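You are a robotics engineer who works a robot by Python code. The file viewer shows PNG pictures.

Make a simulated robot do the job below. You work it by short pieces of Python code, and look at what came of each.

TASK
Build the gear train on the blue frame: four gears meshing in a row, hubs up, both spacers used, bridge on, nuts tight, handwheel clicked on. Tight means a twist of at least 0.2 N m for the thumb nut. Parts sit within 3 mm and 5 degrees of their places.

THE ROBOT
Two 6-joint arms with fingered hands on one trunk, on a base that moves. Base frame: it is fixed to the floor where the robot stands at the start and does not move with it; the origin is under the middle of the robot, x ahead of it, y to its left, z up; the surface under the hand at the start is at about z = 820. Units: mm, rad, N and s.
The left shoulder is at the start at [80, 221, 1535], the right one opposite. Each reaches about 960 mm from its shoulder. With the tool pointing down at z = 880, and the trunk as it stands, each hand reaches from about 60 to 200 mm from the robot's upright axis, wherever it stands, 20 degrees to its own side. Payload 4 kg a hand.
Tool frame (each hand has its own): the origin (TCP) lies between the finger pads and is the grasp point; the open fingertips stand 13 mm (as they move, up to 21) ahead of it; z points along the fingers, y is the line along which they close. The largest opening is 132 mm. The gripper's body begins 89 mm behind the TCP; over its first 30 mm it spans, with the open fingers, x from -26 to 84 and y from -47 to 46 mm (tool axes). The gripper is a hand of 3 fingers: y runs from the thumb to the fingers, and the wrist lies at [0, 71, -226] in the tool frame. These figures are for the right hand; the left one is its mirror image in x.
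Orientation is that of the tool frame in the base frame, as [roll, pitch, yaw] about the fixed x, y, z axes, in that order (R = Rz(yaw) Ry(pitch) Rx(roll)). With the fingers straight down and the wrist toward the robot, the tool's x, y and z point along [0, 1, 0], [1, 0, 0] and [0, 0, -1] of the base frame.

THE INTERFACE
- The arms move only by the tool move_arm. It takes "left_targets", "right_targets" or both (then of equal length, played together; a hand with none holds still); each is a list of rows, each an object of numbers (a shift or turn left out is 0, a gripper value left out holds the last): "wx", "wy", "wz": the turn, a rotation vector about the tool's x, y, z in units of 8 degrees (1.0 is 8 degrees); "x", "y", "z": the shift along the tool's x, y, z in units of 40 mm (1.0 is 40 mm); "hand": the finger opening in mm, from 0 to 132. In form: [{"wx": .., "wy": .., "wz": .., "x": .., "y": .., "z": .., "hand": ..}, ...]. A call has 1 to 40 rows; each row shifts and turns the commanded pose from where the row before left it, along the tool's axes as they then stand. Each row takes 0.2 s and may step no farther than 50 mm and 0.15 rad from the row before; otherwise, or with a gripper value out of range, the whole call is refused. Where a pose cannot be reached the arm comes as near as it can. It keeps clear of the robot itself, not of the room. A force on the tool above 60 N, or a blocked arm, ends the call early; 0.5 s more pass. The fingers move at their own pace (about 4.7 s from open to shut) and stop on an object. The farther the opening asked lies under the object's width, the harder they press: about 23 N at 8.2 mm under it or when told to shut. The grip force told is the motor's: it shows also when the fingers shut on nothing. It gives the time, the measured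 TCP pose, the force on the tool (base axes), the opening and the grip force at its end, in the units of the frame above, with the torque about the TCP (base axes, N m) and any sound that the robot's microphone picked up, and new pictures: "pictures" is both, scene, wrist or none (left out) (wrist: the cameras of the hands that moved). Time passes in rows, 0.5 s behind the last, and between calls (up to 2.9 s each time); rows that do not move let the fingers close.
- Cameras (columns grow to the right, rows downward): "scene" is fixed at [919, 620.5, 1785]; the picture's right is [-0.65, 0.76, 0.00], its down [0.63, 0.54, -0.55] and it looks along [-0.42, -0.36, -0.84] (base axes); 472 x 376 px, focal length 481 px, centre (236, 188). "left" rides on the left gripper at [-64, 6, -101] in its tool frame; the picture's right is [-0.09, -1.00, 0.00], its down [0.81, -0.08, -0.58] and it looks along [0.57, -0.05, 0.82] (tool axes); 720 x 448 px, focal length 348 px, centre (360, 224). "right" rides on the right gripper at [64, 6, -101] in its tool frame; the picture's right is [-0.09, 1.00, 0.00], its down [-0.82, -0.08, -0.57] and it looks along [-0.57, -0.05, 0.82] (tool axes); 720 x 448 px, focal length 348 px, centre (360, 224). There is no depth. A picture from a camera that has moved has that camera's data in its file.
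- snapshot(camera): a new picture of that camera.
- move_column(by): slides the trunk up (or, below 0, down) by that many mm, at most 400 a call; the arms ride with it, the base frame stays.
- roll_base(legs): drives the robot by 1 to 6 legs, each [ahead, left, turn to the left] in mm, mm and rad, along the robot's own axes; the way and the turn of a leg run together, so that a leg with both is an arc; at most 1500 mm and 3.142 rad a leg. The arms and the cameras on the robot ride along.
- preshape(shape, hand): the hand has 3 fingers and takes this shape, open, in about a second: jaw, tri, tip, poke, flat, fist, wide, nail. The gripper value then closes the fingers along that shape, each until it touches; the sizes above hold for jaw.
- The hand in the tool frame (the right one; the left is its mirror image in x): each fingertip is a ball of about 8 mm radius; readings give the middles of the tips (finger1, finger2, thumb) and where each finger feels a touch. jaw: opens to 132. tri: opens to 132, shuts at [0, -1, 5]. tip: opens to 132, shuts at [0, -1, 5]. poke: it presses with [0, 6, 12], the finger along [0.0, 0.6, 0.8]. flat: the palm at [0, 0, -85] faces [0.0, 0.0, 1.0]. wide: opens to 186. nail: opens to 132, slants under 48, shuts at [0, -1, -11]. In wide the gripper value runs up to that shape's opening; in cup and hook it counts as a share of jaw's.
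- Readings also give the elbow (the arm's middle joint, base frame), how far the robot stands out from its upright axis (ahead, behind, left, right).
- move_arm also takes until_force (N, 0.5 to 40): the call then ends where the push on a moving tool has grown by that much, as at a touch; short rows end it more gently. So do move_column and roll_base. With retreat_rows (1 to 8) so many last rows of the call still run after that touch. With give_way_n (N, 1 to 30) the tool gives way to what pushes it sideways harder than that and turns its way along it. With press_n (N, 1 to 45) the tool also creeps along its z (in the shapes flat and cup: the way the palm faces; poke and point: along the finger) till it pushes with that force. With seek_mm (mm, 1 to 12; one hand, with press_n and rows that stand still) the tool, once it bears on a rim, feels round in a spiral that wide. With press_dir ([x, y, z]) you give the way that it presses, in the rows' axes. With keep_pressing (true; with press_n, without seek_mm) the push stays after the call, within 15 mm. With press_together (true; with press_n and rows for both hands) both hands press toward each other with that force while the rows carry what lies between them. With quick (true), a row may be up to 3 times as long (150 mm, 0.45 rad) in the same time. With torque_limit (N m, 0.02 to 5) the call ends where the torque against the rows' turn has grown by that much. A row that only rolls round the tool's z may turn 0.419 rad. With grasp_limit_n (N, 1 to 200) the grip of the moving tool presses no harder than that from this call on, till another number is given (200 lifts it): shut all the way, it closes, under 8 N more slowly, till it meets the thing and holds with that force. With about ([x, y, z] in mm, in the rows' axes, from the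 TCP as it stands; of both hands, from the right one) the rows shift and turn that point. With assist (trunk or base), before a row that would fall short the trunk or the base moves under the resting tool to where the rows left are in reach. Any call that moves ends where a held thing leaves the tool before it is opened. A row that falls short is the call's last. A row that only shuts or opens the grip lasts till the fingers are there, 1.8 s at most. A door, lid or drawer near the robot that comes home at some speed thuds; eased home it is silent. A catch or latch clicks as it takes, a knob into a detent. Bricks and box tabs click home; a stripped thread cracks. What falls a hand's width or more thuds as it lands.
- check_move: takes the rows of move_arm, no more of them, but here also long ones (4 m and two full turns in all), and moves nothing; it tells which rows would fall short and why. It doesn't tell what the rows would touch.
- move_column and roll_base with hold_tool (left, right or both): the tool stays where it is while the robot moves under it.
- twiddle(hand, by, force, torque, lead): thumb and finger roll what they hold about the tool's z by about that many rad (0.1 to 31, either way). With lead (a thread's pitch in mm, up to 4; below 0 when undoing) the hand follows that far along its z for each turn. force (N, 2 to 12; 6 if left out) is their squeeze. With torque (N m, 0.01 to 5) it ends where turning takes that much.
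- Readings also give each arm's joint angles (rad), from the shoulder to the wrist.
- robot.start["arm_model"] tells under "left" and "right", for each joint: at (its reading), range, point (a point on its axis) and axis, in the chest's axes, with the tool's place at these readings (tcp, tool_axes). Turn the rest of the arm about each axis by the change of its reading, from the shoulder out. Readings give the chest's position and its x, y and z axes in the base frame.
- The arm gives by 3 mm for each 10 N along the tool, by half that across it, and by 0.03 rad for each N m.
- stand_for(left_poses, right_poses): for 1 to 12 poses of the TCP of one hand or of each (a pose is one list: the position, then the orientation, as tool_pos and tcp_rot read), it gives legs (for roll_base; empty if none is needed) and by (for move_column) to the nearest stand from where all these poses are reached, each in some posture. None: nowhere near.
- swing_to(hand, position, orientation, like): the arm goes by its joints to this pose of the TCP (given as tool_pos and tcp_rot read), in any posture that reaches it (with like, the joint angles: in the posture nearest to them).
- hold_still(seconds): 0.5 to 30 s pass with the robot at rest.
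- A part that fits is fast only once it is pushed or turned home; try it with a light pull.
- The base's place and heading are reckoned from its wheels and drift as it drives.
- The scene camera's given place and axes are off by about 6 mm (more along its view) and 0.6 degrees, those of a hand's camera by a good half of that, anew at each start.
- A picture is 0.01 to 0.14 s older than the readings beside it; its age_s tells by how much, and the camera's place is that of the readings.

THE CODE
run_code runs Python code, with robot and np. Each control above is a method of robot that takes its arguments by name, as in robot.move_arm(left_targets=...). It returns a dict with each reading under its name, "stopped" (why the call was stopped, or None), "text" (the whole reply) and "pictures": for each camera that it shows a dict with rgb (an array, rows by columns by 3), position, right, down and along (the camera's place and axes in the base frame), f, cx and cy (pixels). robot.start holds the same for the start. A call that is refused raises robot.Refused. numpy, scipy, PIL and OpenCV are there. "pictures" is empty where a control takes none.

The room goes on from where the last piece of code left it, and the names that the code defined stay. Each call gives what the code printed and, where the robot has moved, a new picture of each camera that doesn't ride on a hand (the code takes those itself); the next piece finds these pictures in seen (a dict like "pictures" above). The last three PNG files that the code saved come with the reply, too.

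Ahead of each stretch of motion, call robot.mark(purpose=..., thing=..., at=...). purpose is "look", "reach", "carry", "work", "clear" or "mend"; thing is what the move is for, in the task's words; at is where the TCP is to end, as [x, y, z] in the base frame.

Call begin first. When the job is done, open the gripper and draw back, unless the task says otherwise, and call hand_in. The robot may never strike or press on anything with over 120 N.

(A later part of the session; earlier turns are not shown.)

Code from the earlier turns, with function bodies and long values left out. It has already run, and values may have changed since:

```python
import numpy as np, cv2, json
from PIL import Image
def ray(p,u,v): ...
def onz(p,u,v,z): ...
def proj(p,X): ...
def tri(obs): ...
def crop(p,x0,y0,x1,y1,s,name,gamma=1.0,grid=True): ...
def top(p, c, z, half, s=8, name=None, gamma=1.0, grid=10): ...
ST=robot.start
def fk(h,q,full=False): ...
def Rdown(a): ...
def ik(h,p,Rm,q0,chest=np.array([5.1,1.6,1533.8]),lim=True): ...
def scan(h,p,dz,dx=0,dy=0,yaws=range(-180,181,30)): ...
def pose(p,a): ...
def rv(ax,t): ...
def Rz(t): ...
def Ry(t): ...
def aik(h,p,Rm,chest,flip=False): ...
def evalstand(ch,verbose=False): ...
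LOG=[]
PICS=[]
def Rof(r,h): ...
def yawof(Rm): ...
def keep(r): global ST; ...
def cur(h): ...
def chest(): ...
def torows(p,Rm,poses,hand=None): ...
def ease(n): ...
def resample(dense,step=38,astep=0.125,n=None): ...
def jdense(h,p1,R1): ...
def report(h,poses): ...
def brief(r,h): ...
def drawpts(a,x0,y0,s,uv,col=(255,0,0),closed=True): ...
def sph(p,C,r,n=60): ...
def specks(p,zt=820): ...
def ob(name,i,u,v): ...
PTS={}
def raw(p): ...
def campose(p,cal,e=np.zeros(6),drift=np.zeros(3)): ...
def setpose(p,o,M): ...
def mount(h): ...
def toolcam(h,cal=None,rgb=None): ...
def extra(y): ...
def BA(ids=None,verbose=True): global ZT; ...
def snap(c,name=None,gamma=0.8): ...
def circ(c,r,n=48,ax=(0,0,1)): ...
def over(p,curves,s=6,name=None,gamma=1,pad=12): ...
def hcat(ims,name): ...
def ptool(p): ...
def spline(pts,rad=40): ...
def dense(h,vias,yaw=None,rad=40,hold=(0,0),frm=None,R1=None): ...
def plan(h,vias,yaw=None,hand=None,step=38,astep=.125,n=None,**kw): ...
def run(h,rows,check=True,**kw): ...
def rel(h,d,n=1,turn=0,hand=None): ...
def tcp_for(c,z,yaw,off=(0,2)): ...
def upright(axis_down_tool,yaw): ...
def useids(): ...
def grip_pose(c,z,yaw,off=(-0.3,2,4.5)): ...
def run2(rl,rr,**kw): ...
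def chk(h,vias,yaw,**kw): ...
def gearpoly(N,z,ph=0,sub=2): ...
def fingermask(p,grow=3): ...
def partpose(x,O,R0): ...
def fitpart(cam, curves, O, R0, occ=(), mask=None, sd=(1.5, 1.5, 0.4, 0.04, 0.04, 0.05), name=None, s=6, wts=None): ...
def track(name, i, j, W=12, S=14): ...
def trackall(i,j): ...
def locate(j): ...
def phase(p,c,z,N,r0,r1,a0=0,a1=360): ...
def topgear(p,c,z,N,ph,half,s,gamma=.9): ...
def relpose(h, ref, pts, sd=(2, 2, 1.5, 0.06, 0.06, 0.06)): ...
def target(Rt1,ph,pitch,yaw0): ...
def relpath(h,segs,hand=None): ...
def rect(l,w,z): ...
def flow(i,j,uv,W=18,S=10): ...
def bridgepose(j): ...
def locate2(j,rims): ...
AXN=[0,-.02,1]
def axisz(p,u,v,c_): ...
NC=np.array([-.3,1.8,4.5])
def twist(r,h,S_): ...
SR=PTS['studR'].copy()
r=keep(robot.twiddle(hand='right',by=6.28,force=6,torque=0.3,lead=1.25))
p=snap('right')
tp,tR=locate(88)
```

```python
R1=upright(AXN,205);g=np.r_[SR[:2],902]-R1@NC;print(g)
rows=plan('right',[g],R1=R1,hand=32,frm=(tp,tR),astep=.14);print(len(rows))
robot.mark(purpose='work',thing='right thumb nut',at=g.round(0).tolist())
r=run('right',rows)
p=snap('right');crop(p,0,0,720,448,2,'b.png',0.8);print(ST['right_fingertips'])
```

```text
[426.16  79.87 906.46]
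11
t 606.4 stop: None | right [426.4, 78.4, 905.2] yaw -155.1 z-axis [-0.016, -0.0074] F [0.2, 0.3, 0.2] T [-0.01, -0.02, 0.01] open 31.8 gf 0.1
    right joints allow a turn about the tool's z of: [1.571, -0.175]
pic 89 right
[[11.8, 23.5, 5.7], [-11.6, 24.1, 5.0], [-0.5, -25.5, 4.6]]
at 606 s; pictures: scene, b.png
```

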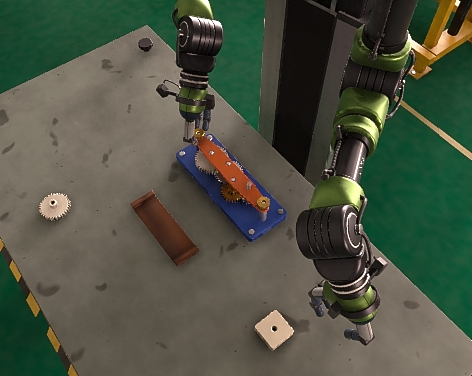

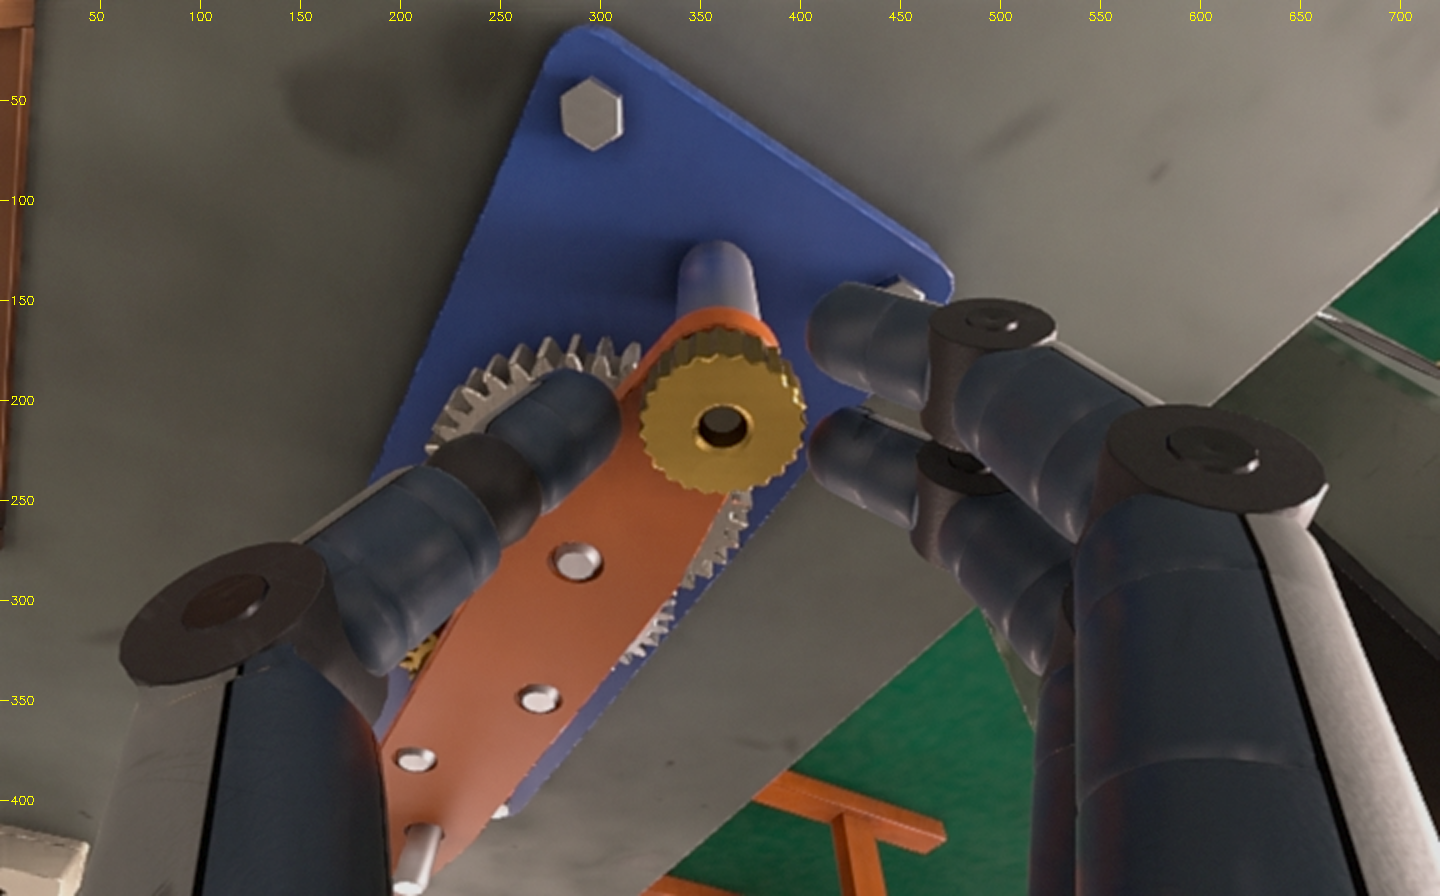

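```python
ob('bolt2',89,296,56.5);ob('pin3',89,288.5,282);ob('pin2',89,269.5,350.5);ob('pin1',89,207,380.5)
tp,tR=locate(89);print(tp,yawof(tR));print(axisz(PICS[89],361.3,212.3,SR))
nc=tR.T@(np.r_[SR[:2],902]-tp);print('nut in tool',nc)
r=run('right',[{'hand':0}]*6,grasp_limit_n=200);print(ST['right_fingertips'])
p0=snap('right');crop(p0,260,130,460,290,5,'a.png',0.8)
r=run('right',[{'wz':3/8}]*24,about=[float(nc[0]),float(nc[1]),4.5],torque_limit=0.13);print(ST['right_fingertips'],twist(r,'right',SR))
p1=snap('right');crop(p1,260,130,460,290,5,'b.png',0.8)
```

```text
located 4 0.5544496877085976
[426.15  78.59 906.51] -155.12176291707337
(np.float64(905.5227573821624), array([0.09, 0.04]))
nut in tool [-1.45  1.25  4.54]
t 608.6 stop: None | right [426.9, 78.1, 905.6] yaw -155.1 z-axis [-0.0168, -0.0056] F [-0.6, -0.7, -0.4] T [-0.02, 0.04, 0.01] open 20.3 gf 15.8
    left_mean force: [0.05, -0.04, 0.03]
    right_mean force: [-0.3, -0.08, 0.1]
    right_touch: [[8.2, 10.5, 4.3], [-8.7, 13.7, 5.2], [0.7, -11.3, 3.0]]
    right joints allow a turn about the tool's z of: [1.571, -0.175]
[[12.7, 16.4, 5.2], [-11.9, 18.0, 5.4], [-0.4, -18.6, 3.1]]
pic 90 right
t 613.1 stop: stopped in row 11 (right hand): the torque grew by the amount asked; the commanded pose is now the measured one | right [427.0, 77.1, 905.2] yaw 175.0 z-axis [-0.0218, -0.0131] F [-0.4, -2.7, 1.5] T [0.0, 0.03, 0.14] open 20.3 gf 23.0
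    right_touch: [[7.9, 12.1, 4.3], [-8.8, 13.4, 5.5], [0.2, -11.5, 3.8]]
    right joints allow a turn about the tool's z of: [1.047, -0.698]
    stopped in row 11 (right hand): the torque grew by the amount asked; the commanded pose is now the measured one
[[11.9, 15.5, 4.9], [-11.9, 18.0, 5.4], [0.2, -16.6, 3.0]] 0.132
pic 91 right
at 613 s; pictures: scene, a.png, b.png
```

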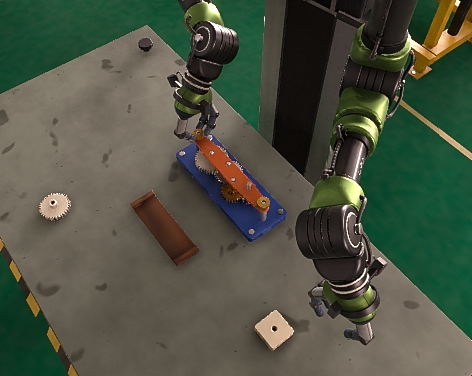

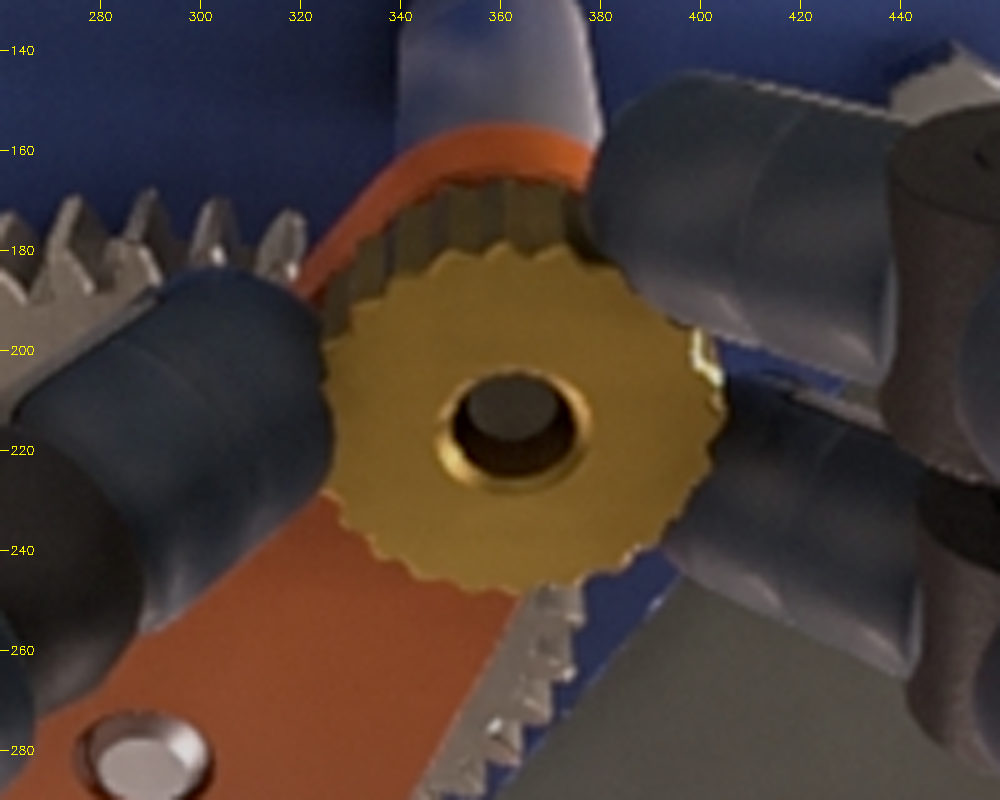

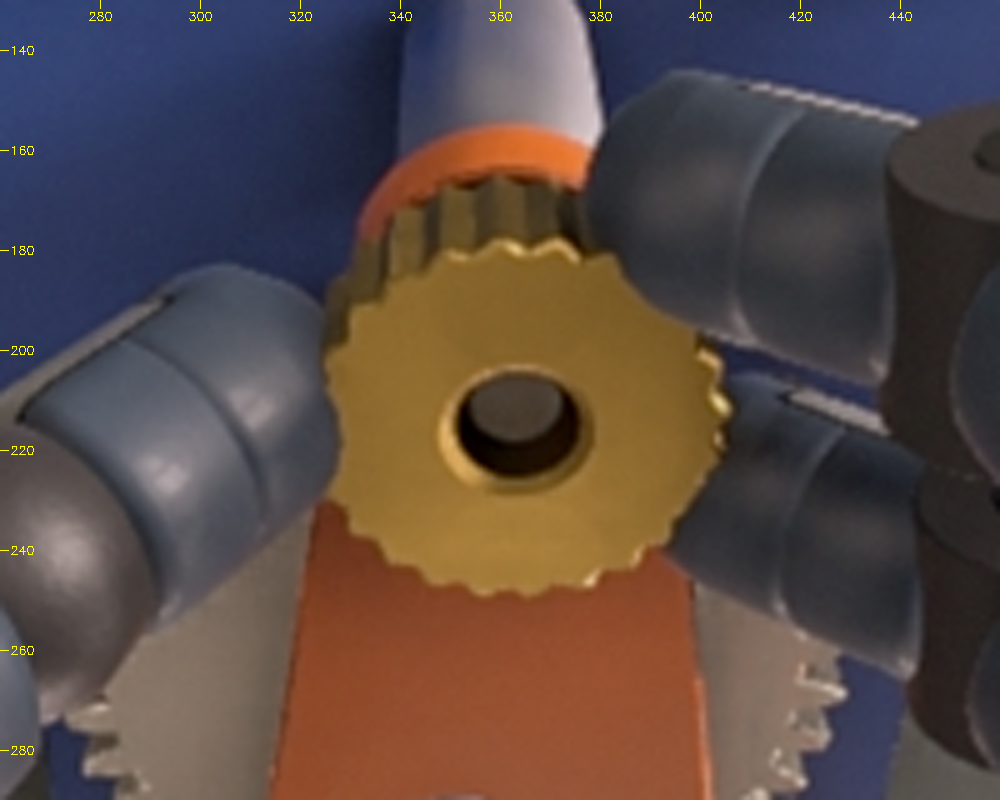

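```python
r=run('right',[{'y':-1/40}]*8+[{}]*2);print(ST['right_fingertips'],twist(r,'right',SR), Rof(r,'right').T@np.array(r['right_mean force']))
p2=snap('right');crop(p2,260,130,460,290,5,'b.png',0.8)
```

```text
t 615.1 stop: None | right [429.9, 76.7, 904.0] yaw 175.1 z-axis [-0.0288, -0.0126] F [-13.1, 0.8, 0.3] T [0.0, 0.18, 0.11] open 20.2 gf 23.3
    left_mean force: [-0.2, 0.25, 0.19]
    right_mean force: [-12.68, 0.01, 0.23]
    right_touch: [[7.9, 13.7, 4.4], [-9.4, 17.0, 5.5], [0.2, -9.2, 3.1]]
    right joints allow a turn about the tool's z of: [1.047, -0.698]
[[11.2, 17.5, 4.9], [-12.0, 21.0, 5.2], [0.4, -14.7, 2.3]] 0.077 [ 1.07 12.64  0.13]
pic 92 right
at 615 s; pictures: scene, b.png
```

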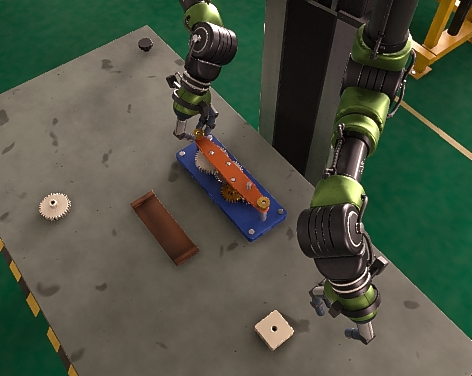

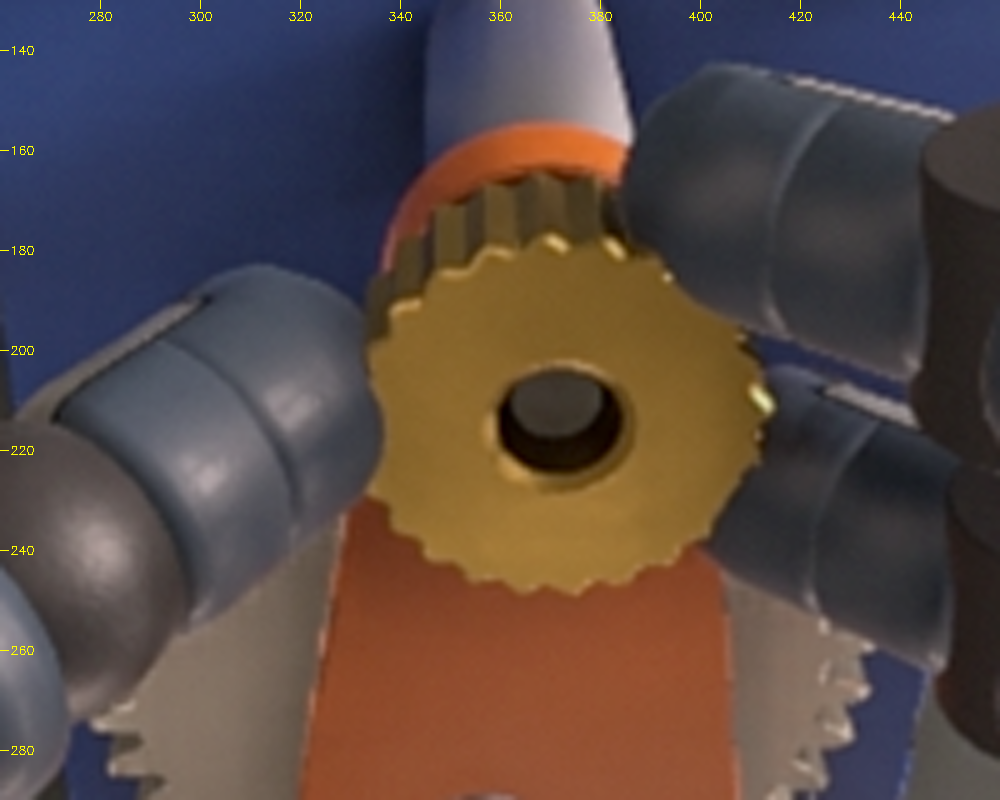

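```python
r=run('right',[{'wz':2.0/8}]*19,about=[-1,9,4.5],torque_limit=0.18);print(ST['right_fingertips'],twist(r,'right',SR), Rof(r,'right').T@np.array(r['right_force']))
p3=snap('right');crop(p3,260,130,460,290,5,'b.png',0.8)
```

```text
t 621.5 stop: stopped in row 18 (right hand): the torque grew by the amount asked; the commanded pose is now the measured one | right [426.3, 69.5, 905.0] yaw 141.5 z-axis [-0.0345, -0.0071] F [-8.5, -1.7, 0.7] T [0.13, 0.06, 0.17] open 19.4 gf 22.5
    right_touch: [[6.1, 10.6, 4.6], [-10.8, 21.0, 6.1], [-2.0, -6.2, 1.4]]
    right joints allow a turn about the tool's z of: [0.524, -1.222]
    stopped in row 18 (right hand): the torque grew by the amount asked; the commanded pose is now the measured one
[[12.2, 12.0, 3.7], [-12.3, 24.5, 6.8], [-0.3, -12.0, 1.5]] 0.083 [ 6.63  5.61 -0.39]
pic 93 right
at 621 s; pictures: scene, b.png
```

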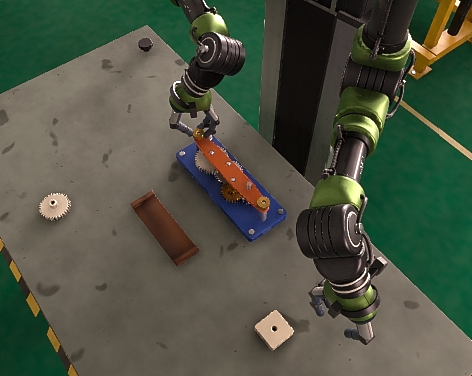

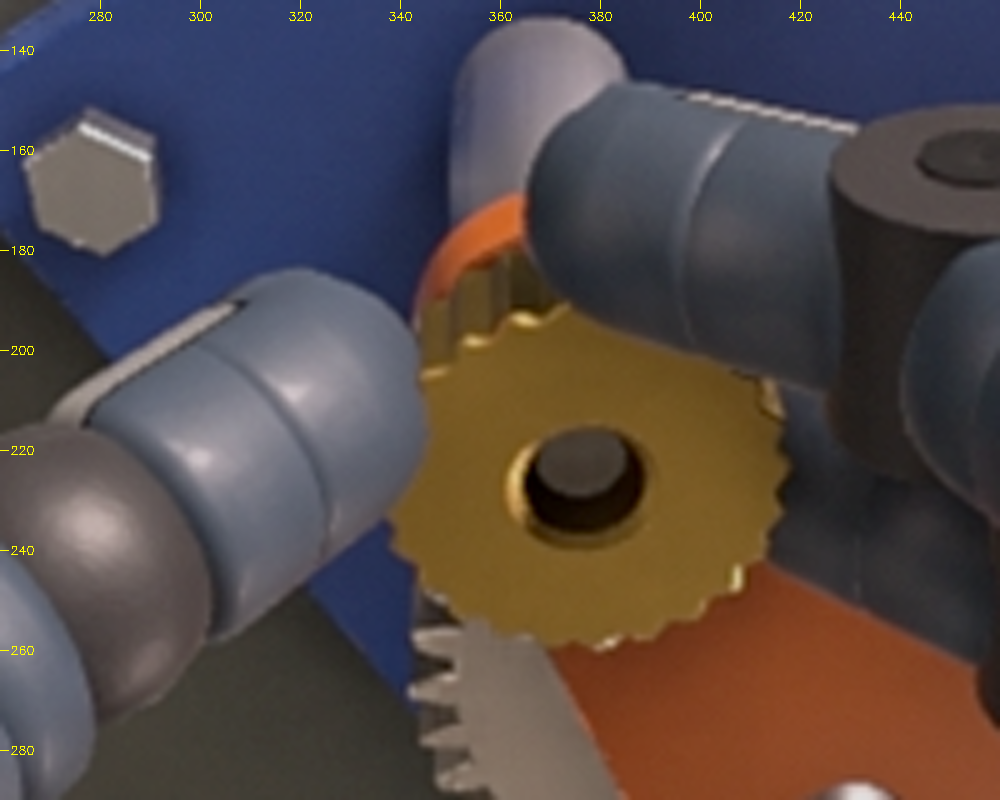

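```python
crop(PICS[93],0,0,720,448,2,'a.png',0.8)
tc=toolcam('right')
for i,(u,v) in {89:(361.3,212.3),90:(362.8,215.5),91:(363.5,215.3),92:(371.8,214.5),93:(376,226.5)}.items():
    print(i,onz(tc,u,v,0.0).round(1))
```

```text
89 [-0.8  1.3  0. ]
90 [-2.1  1.7  0. ]
91 [-2.   1.9  0. ]
92 [-2.   4.7  0. ]
93 [-7.   5.8  0. ]
at 621 s; pictures: a.png
```

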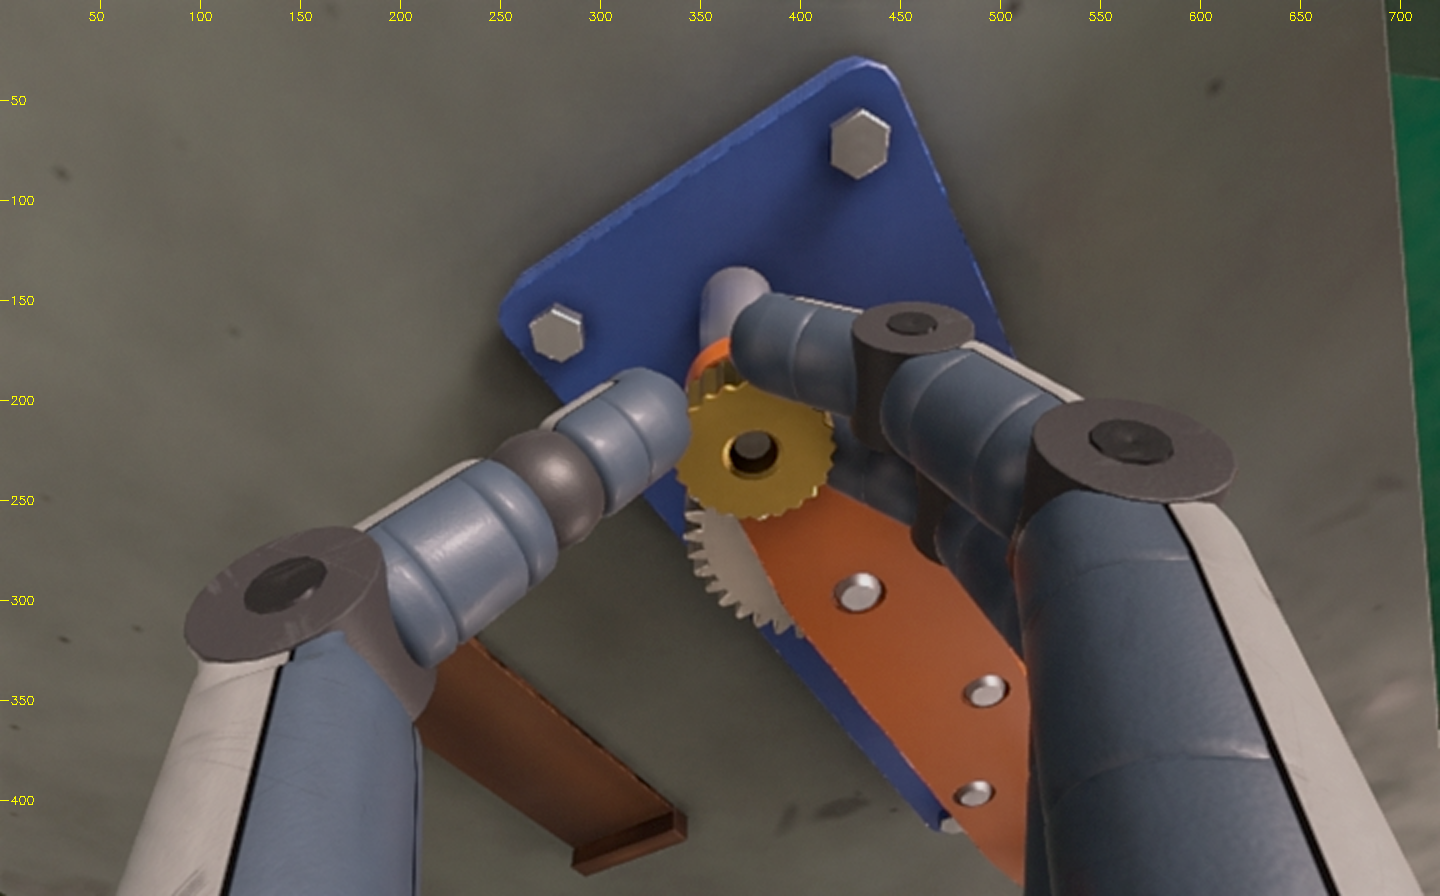

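```python
ob('bolt1',93,430,71);ob('bolt2',93,278,167.5);ob('pin3',93,429.5,297.5);ob('pin2',93,492.5,346.5);ob('pin1',93,486.5,397.5)
tp,tR=locate(93);print(tp,yawof(tR))
R1=upright(AXN,190);g=np.r_[SR[:2],902]-R1@np.array([2.0,1.8,4.5]);print(g)
g0=np.r_[SR[:2],902]-tR@np.array([0,1.8,4.5])
rows=torows(tp,tR,[(tp+(g0-tp)*k/4,tR) for k in range(1,5)],33)+plan('right',[g],R1=R1,hand=33,frm=(g0,tR),astep=.14);print(len(rows))
r=run('right',rows)
p=snap('right');crop(p,0,0,720,448,2,'b.png',0.8);print(ST['right_fingertips'])
```

```text
located 5 0.5829616218877618
[424.79  70.61 905.91] 141.3549402008333
[425.83  81.64 906.46]
14
t 624.7 stop: None | right [429.2, 82.3, 904.6] yaw -170.0 z-axis [-0.0174, -0.0082] F [0.4, -0.4, -0.3] T [0.01, 0.02, 0.0] open 34.1 gf 0.0
    right joints allow a turn about the tool's z of: [1.396, -0.524]
pic 94 right
[[11.2, 24.9, 4.8], [-12.4, 24.5, 4.7], [-0.1, -26.6, 4.2]]
at 625 s; pictures: scene, b.png
```

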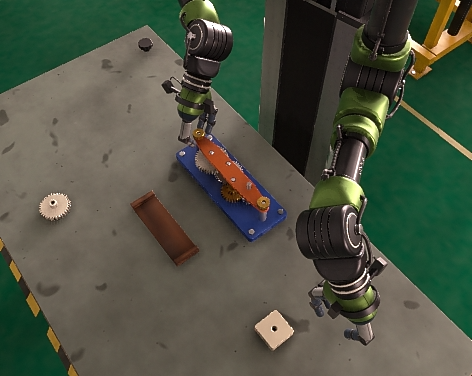

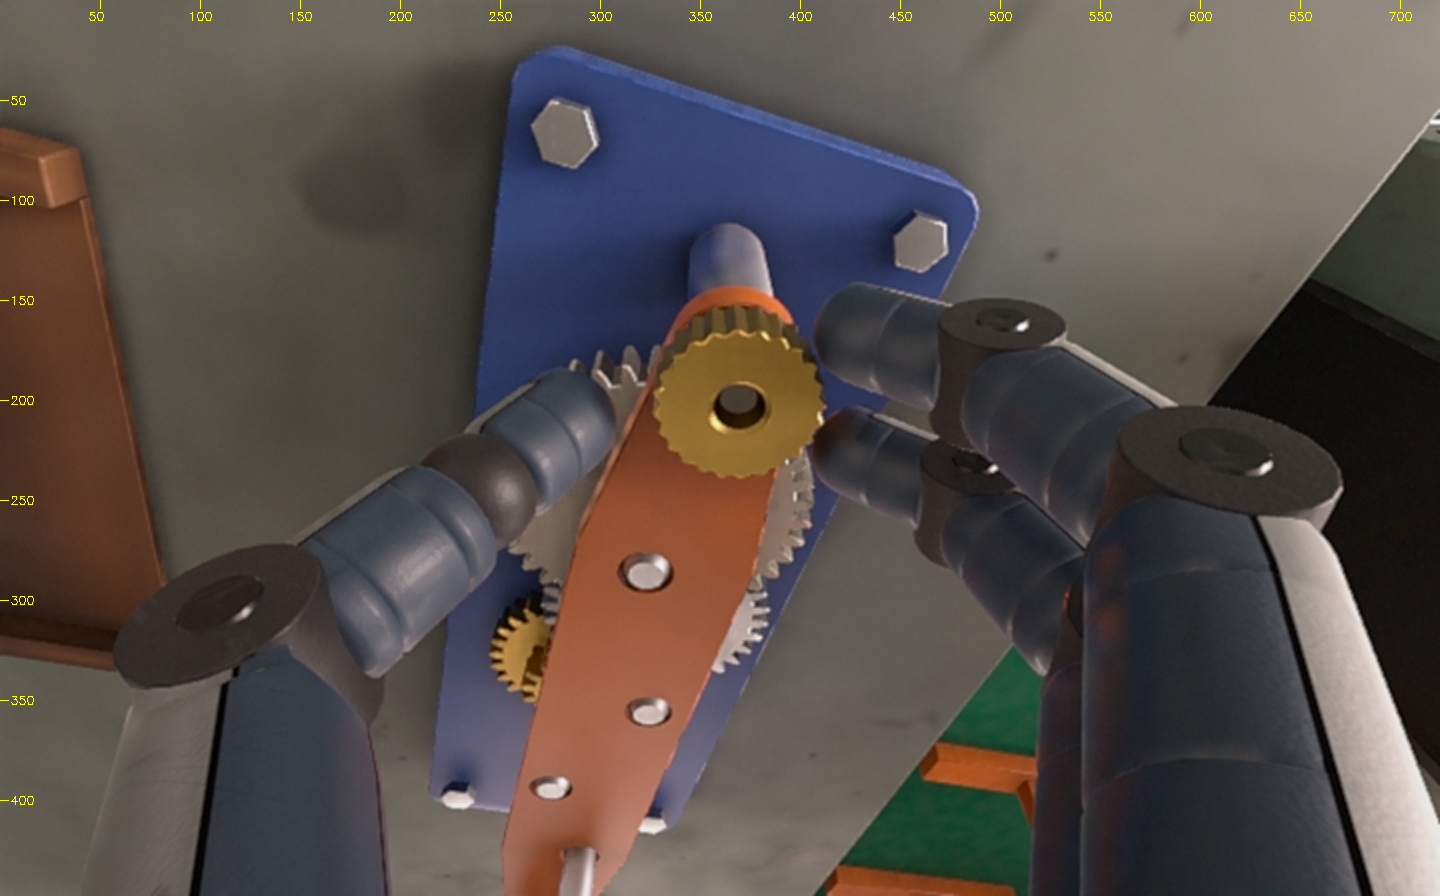

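```python
nc=onz(tc,369.3,202,0.0);print(nc)
def phase(i,u,v,a0=120,a1=240,show=None):
    # knurl phase in base frame (deg mod 15), from the rim seen in the tool frame
    p=PICS[i];c=onz(tc,u,v,0.0);A=np.radians(np.arange(a0,a1,.5));rr=np.arange(11,16,.1)
    X=np.array([[c+[r_*np.cos(a),r_*np.sin(a),0] for a in A] for r_ in rr]);uv=np.array([[proj(tc,x) for x in row] for row in X]).astype(np.float32)
    im=cv2.remap(p['rgb'].astype(np.float32),uv[...,0]-.5,uv[...,1]-.5,cv2.INTER_CUBIC)
    g_=(im[...,1]-im[...,2])/(im.sum(2)+1);s=g_.sum(0);s-=cv2.blur(s[None],(30,1))[0]
    z=(s*np.hanning(len(s))*np.exp(1j*24*A)).sum();pt=np.degrees(np.angle(z))/24
    d=p['tR']@[np.cos(np.radians(pt)),np.sin(np.radians(pt)),0]
    return round(pt%15,1),round(np.degrees(np.arctan2(d[1],d[0]))%15,1),round(abs(z),1)
for i,(u,v) in {88:(356.3,211.8),89:(361.3,212.3),90:(362.8,215.5),91:(363.5,215.3),92:(371.8,214.5),93:(376,226.5),94:(369.3,202)}.items(): print(i,phase(i,u,v))
r=run('right',[{'hand':0}]*6+[{'y':-1/40}]*7+[{}]*2,grasp_limit_n=200);print(ST['right_fingertips'],twist(r,'right',SR), Rof(r,'right').T@np.array(r['right_mean force']))
p2=snap('right');crop(p2,260,130,460,290,5,'a.png',0.8)
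r=run('right',[{'wz':2/8}]*7+[{}]*2,about=[2.5,11,4.5],torque_limit=0.4);print(ST['right_fingertips'],twist(r,'right',SR), Rof(r,'right').T@np.array(r['right_force']))
p3=snap('right');crop(p3,260,130,460,290,5,'b.png',0.8)
```

```text
[2.93 4.2  0.  ]
88 (np.float64(0.7), np.float64(7.6), np.float64(16.1))
89 (np.float64(3.9), np.float64(6.0), np.float64(47.2))
90 (np.float64(3.2), np.float64(6.7), np.float64(46.7))
91 (np.float64(0.8), np.float64(9.2), np.float64(8.6))
92 (np.float64(0.2), np.float64(9.9), np.float64(11.2))
93 (np.float64(12.4), np.float64(9.1), np.float64(13.7))
94 (np.float64(2.4), np.float64(7.6), np.float64(13.9))
t 628.9 stop: None | right [429.8, 83.5, 904.6] yaw -170.1 z-axis [-0.0211, -0.0047] F [-13.3, 4.3, 0.0] T [0.0, 0.16, 0.02] open 20.2 gf 23.2
    left_mean force: [-0.32, 0.12, -0.08]
    right_mean force: [-11.68, 3.66, -0.02]
    right_touch: [[8.9, 19.1, 5.0], [-8.2, 15.6, 4.9], [1.1, -7.1, 2.5]]
    right joints allow a turn about the tool's z of: [1.396, -0.524]
[[12.0, 23.2, 5.3], [-12.0, 18.8, 5.3], [-0.9, -13.2, 2.4]] 0.089 [-5.61 10.87  0.25]
pic 95 right
t 630.8 stop: None | right [432.2, 80.6, 904.6] yaw 176.1 z-axis [-0.0251, -0.0063] F [-13.3, 6.5, -0.1] T [0.03, 0.14, 0.16] open 20.2 gf 22.8
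    left_mean force: [-0.4, -0.11, 0.52]
    right_mean force: [-12.85, 5.47, 0.38]
    right_touch: [[8.7, 19.4, 5.3], [-8.8, 15.8, 5.6], [1.4, -6.1, 2.5]]
    right joints allow a turn about the tool's z of: [1.222, -0.698]
[[12.0, 23.2, 5.3], [-12.7, 18.7, 6.0], [-0.3, -11.9, 1.6]] 0.219 [-5.59 13.7   0.39]
pic 96 right
at 631 s; pictures: scene, a.png, b.png
```

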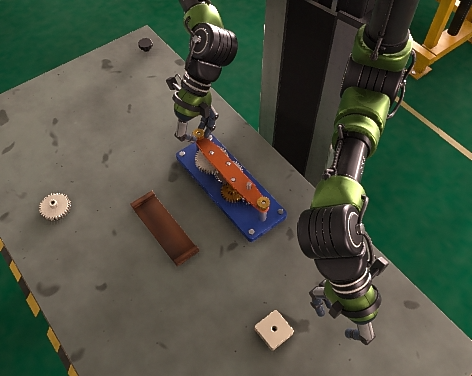

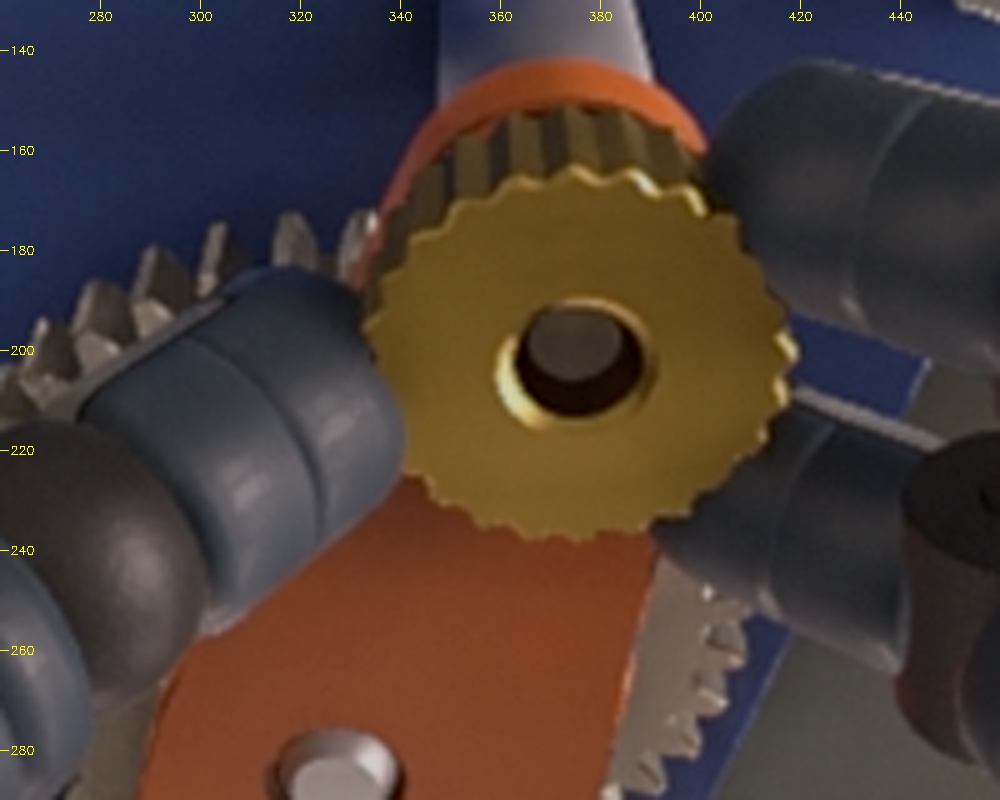

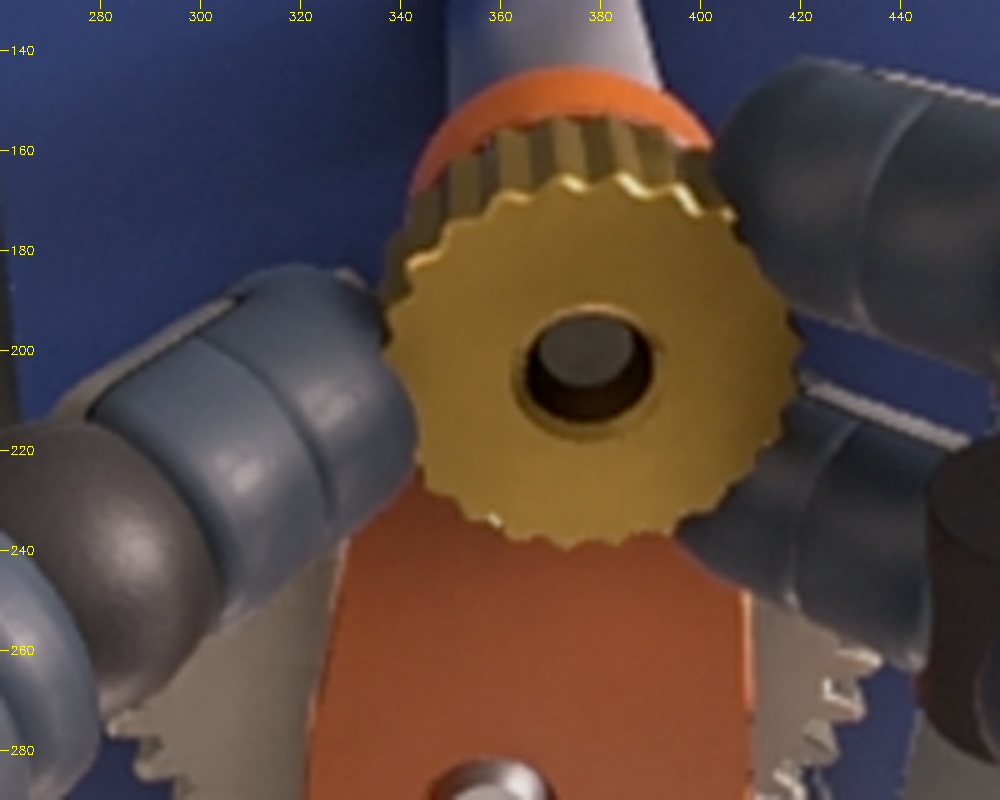

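```python
print(phase(95,375.5,200.5),phase(96,378,202.7))
def tw2(r,nc):
    R_=Rof(r,'right');F=R_.T@np.array(r['right_mean force']);T=R_.T@np.array(r['right_ft_torque']);return round(-(T[2]-(nc[0]*F[1]-nc[1]*F[0])/1000),3)
print(tw2(r,onz(tc,378,202.7,0)))
r=run('right',[{'wz':2/8}]*5+[{}]*2,about=[2.5,11,4.5],torque_limit=0.2);print(ST['right_fingertips'],twist(r,'right',SR), Rof(r,'right').T@np.array(r['right_force']))
p3=snap('right');crop(p3,260,130,460,290,5,'b.png',0.8)
```

```text
(np.float64(3.0), np.float64(6.9), np.float64(13.2)) (np.float64(11.7), np.float64(14.5), np.float64(16.4))
0.225
t 632.3 stop: None | right [432.2, 79.2, 904.2] yaw 166.6 z-axis [-0.0155, -0.0066] F [-11.8, 5.4, 0.0] T [0.06, 0.1, 0.15] open 20.5 gf 22.7
    left_mean force: [-0.36, 0.12, 0.12]
    right_mean force: [-12.24, 5.17, 0.22]
    right_touch: [[8.6, 18.4, 5.6], [-8.4, 15.5, 5.2], [1.2, -5.8, 1.1]]
    right joints allow a turn about the tool's z of: [1.047, -0.873]
[[12.0, 23.2, 5.3], [-12.6, 19.3, 5.1], [-0.3, -11.9, 1.6]] 0.189 [-2.51 12.73  0.15]
pic 97 right
at 632 s; pictures: scene, b.png
```

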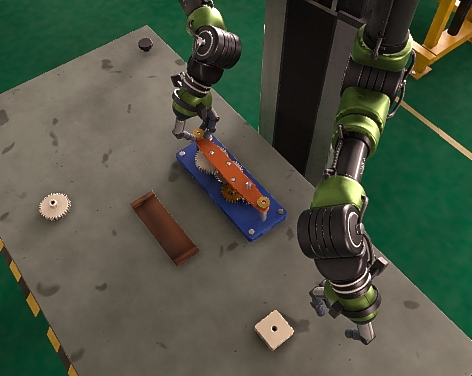

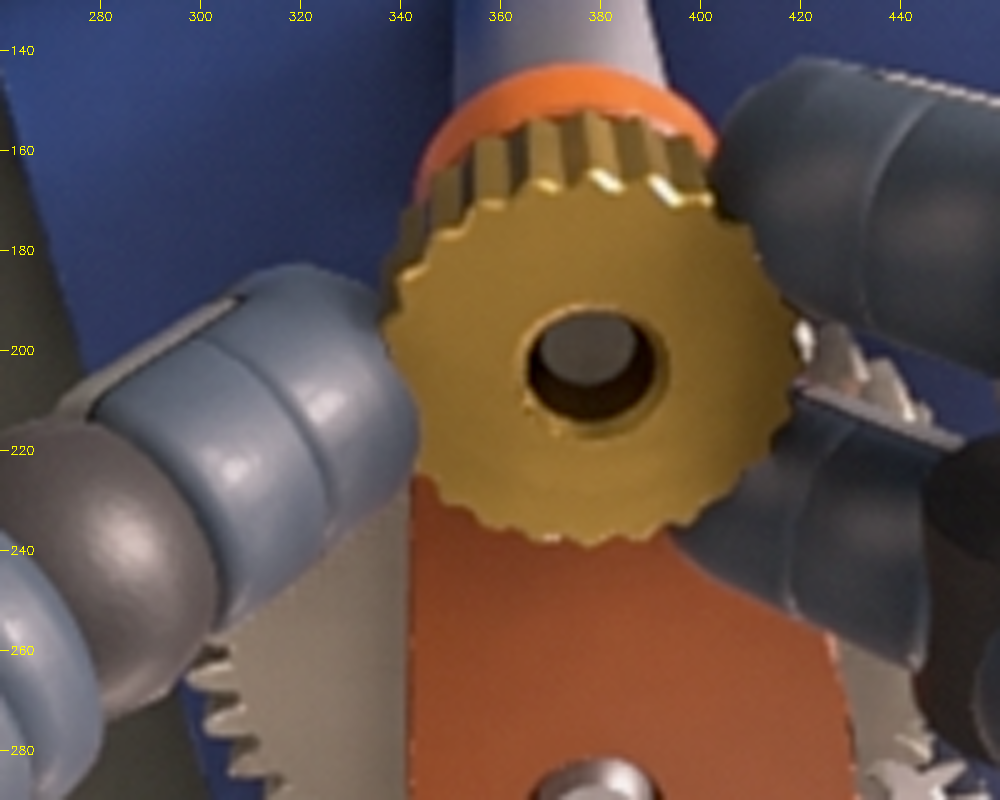

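```python
print(phase(96,378,202.7),phase(97,378.3,202.3),tw2(r,onz(tc,378.3,202.3,0)))
def unwrap(i,u,v):
    p=PICS[i];c=onz(tc,u,v,0.0);A=np.radians(np.arange(0,360,.25));rr=np.arange(10,17,.06)
    D=np.stack([np.cos(A),np.sin(A),0*A],1)@p['tR'];D[:,2]=0
    X=c+rr[:,None,None]*D[None];uv=np.array([[proj(tc,x) for x in row] for row in X]).astype(np.float32)
    im=cv2.remap(p['rgb'],uv[...,0]-.5,uv[...,1]-.5,cv2.INTER_CUBIC);im=(255*(im/255.)**.7).astype(np.uint8)
    for k in range(24): cv2.line(im,(k*60,0),(k*60,25),(255,255,255),1)
    cv2.putText(im,str(i),(5,20),0,.6,(0,0,0),2);return im
NU={88:(356.3,211.8),89:(361.3,212.3),91:(363.5,215.3),92:(371.8,214.5),93:(376,226.5),94:(369.3,202),95:(375.5,200.5),96:(378,202.7),97:(378.3,202.3)}
Image.fromarray(np.vstack([unwrap(i,*NU[i]) for i in NU])).save('a.png')
```

```text
(np.float64(11.7), np.float64(14.5), np.float64(16.4)) (np.float64(4.7), np.float64(11.8), np.float64(18.8)) 0.201
at 632 s; pictures: a.png
```

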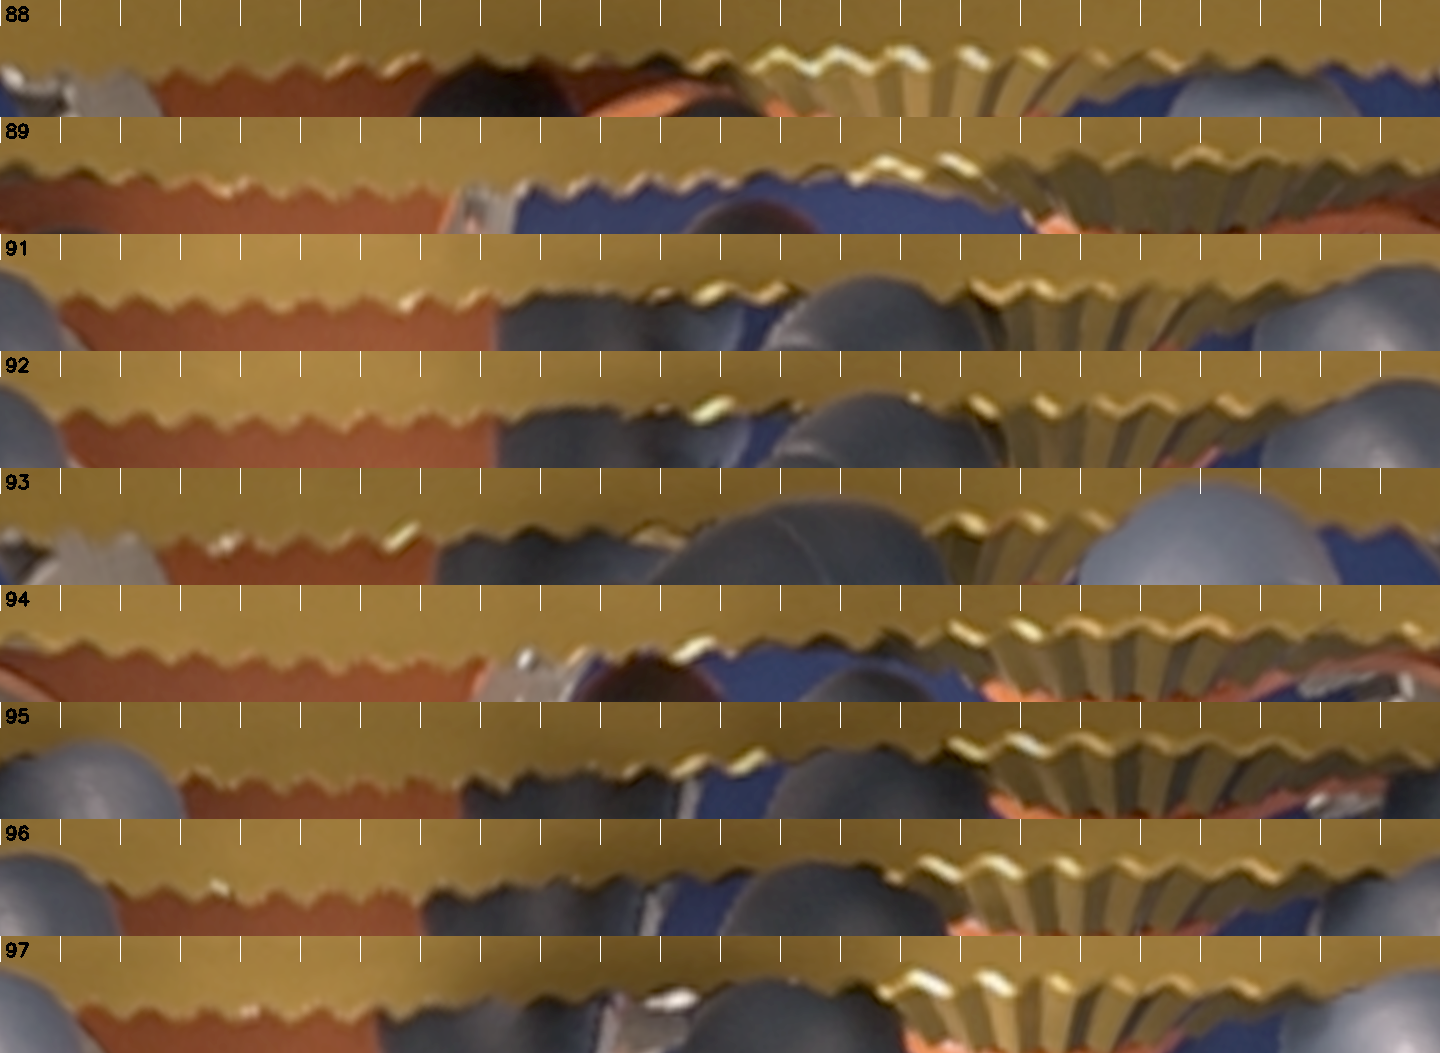

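```python
r=run('right',[{'y':-1/40,'x':-.2/40,'z':.15/40}]*7+[{}]*2);print(ST['right_fingertips'],twist(r,'right',SR), Rof(r,'right').T@np.array(r['right_mean force']))
p2=snap('right');crop(p2,260,130,460,290,5,'a.png',0.8)
```

```text
t 634.2 stop: None | right [436.1, 78.9, 905.7] yaw 166.2 z-axis [-0.0299, -0.006] F [-19.5, 4.5, 1.7] T [0.12, 0.31, 0.14] open 21.6 gf 23.0
    left_mean force: [-0.23, 0.07, 0.12]
    right_mean force: [-19.41, 5.34, 2.24]
    right_touch: [[8.9, 23.7, 6.0], [-8.4, 19.4, 7.2], [1.0, -1.4, 1.2]]
    right joints allow a turn about the tool's z of: [1.047, -0.873]
[[12.3, 26.7, 6.6], [-12.1, 21.7, 6.3], [-0.3, -8.8, 0.0]] 0.194 [-0.52 20.18 -1.69]
pic 98 right
at 634 s; pictures: scene, a.png
```

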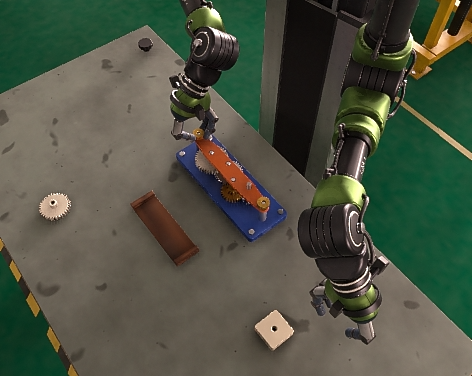

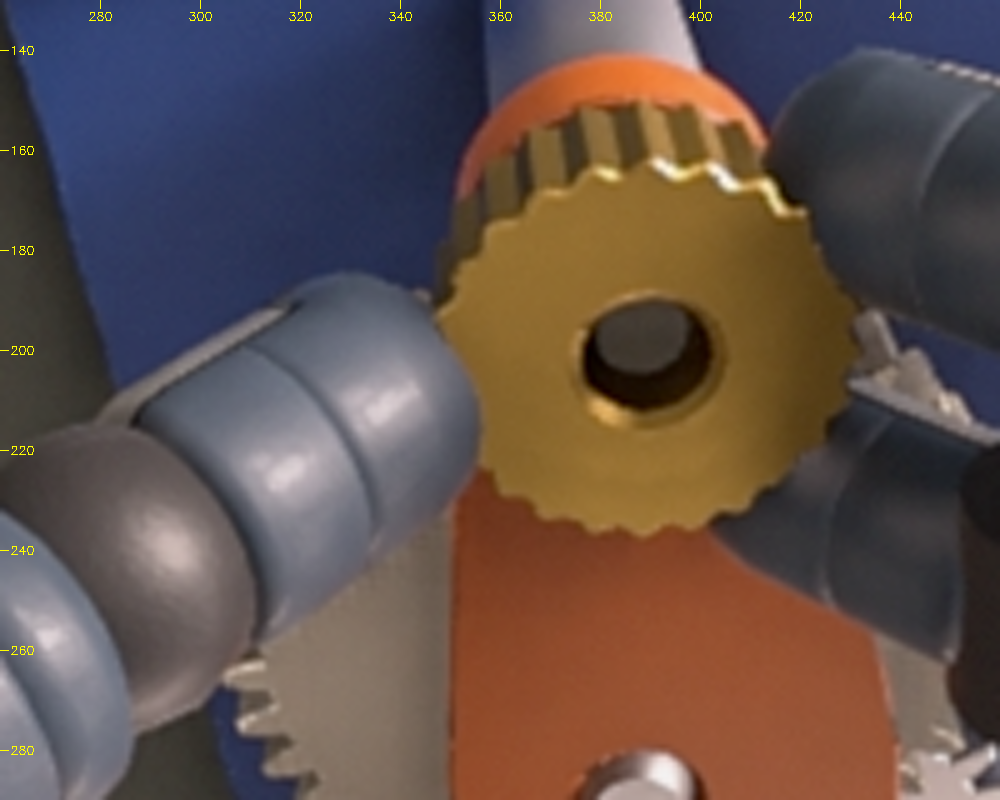

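```python
print(phase(98,389.8,200.3))
r=run('right',[{'wz':3/8}]*4,about=[4,18,4.5],torque_limit=0.25);print(ST['right_fingertips'],twist(r,'right',SR), Rof(r,'right').T@np.array(r['right_force']))
p3=snap('right');crop(p3,260,130,460,290,5,'b.png',0.8)
```

```text
(np.float64(4.4), np.float64(11.8), np.float64(16.3))
t 635.6 stop: None | right [436.1, 73.7, 905.6] yaw 154.8 z-axis [-0.0237, -0.0043] F [-18.3, 3.7, 4.6] T [0.19, 0.3, 0.33] open 22.6 gf 23.2
    right_touch: [[8.8, 24.1, 6.3], [-10.0, 21.8, 9.3], [1.5, -0.5, 1.2]]
    right joints allow a turn about the tool's z of: [0.873, -1.047]
[[12.3, 26.7, 6.6], [-12.3, 26.3, 6.4], [-0.1, -7.5, -0.1]] 0.27 [ 4.51 18.22 -4.18]
pic 99 right
at 636 s; pictures: scene, b.png
```

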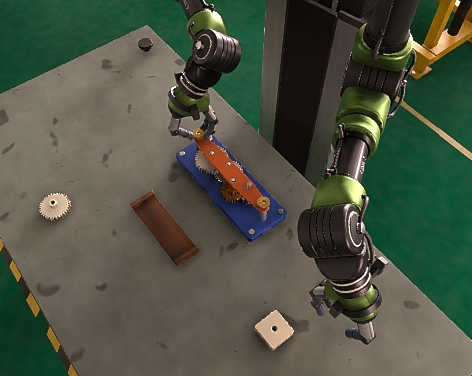

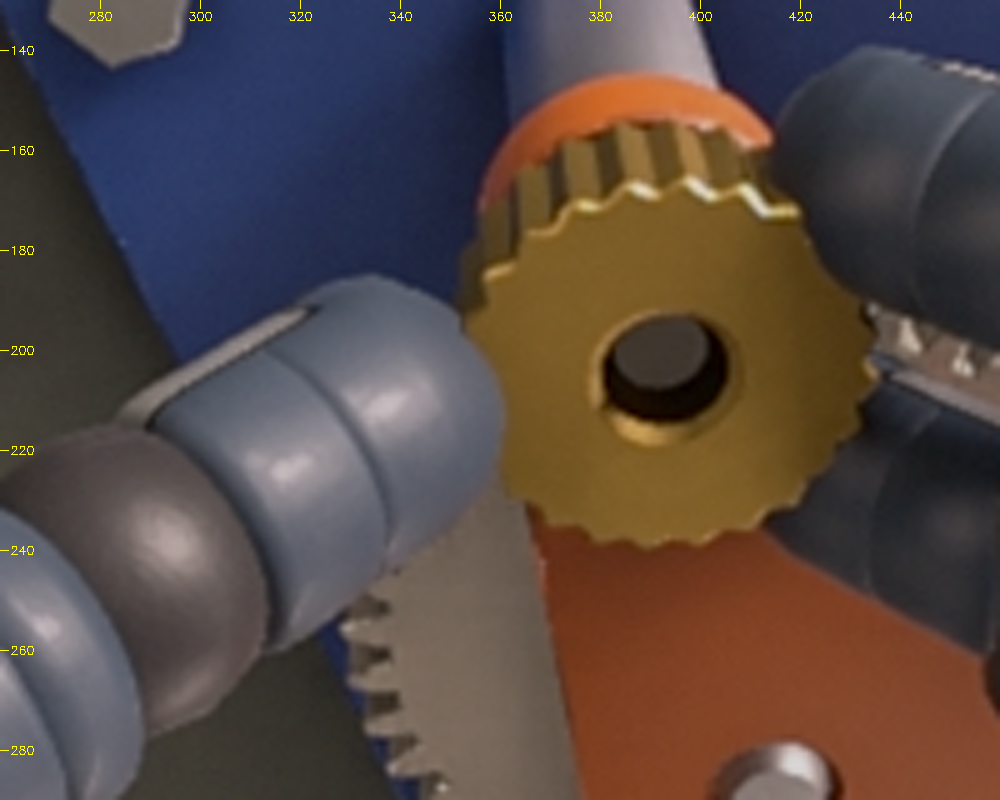

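```python
print(phase(99,393.5,203.3));nc=onz(tc,393.5,203.3,0);R_=Rof(r,'right');F=R_.T@np.array(r['right_force']);T=R_.T@np.array(r['right_ft_torque']);print(nc,-(T[2]-(nc[0]*F[1]-nc[1]*F[0])/1000))
s=snap('scene');a=crop(s,120,20,175,70,14,'a.png',0.6)
print([(p['id'],p['cam']) for p in PICS if p['cam']=='right' and 'position' in p and (lambda X:(X@np.array(p['along'])>50) and 0<proj(p,np.array([243,-302,835.]))[0]<720 and 0<proj(p,np.array([243,-302,835.]))[1]<448)(np.array([243,-302,835.])-np.array(p['position']))])
```

```text
(np.float64(8.3), np.float64(11.5), np.float64(16.5))
[ 1.72 12.01  0.  ] 0.3128323980919759
pic 100 scene
[(2, 'right')]
at 636 s; pictures: a.png
```

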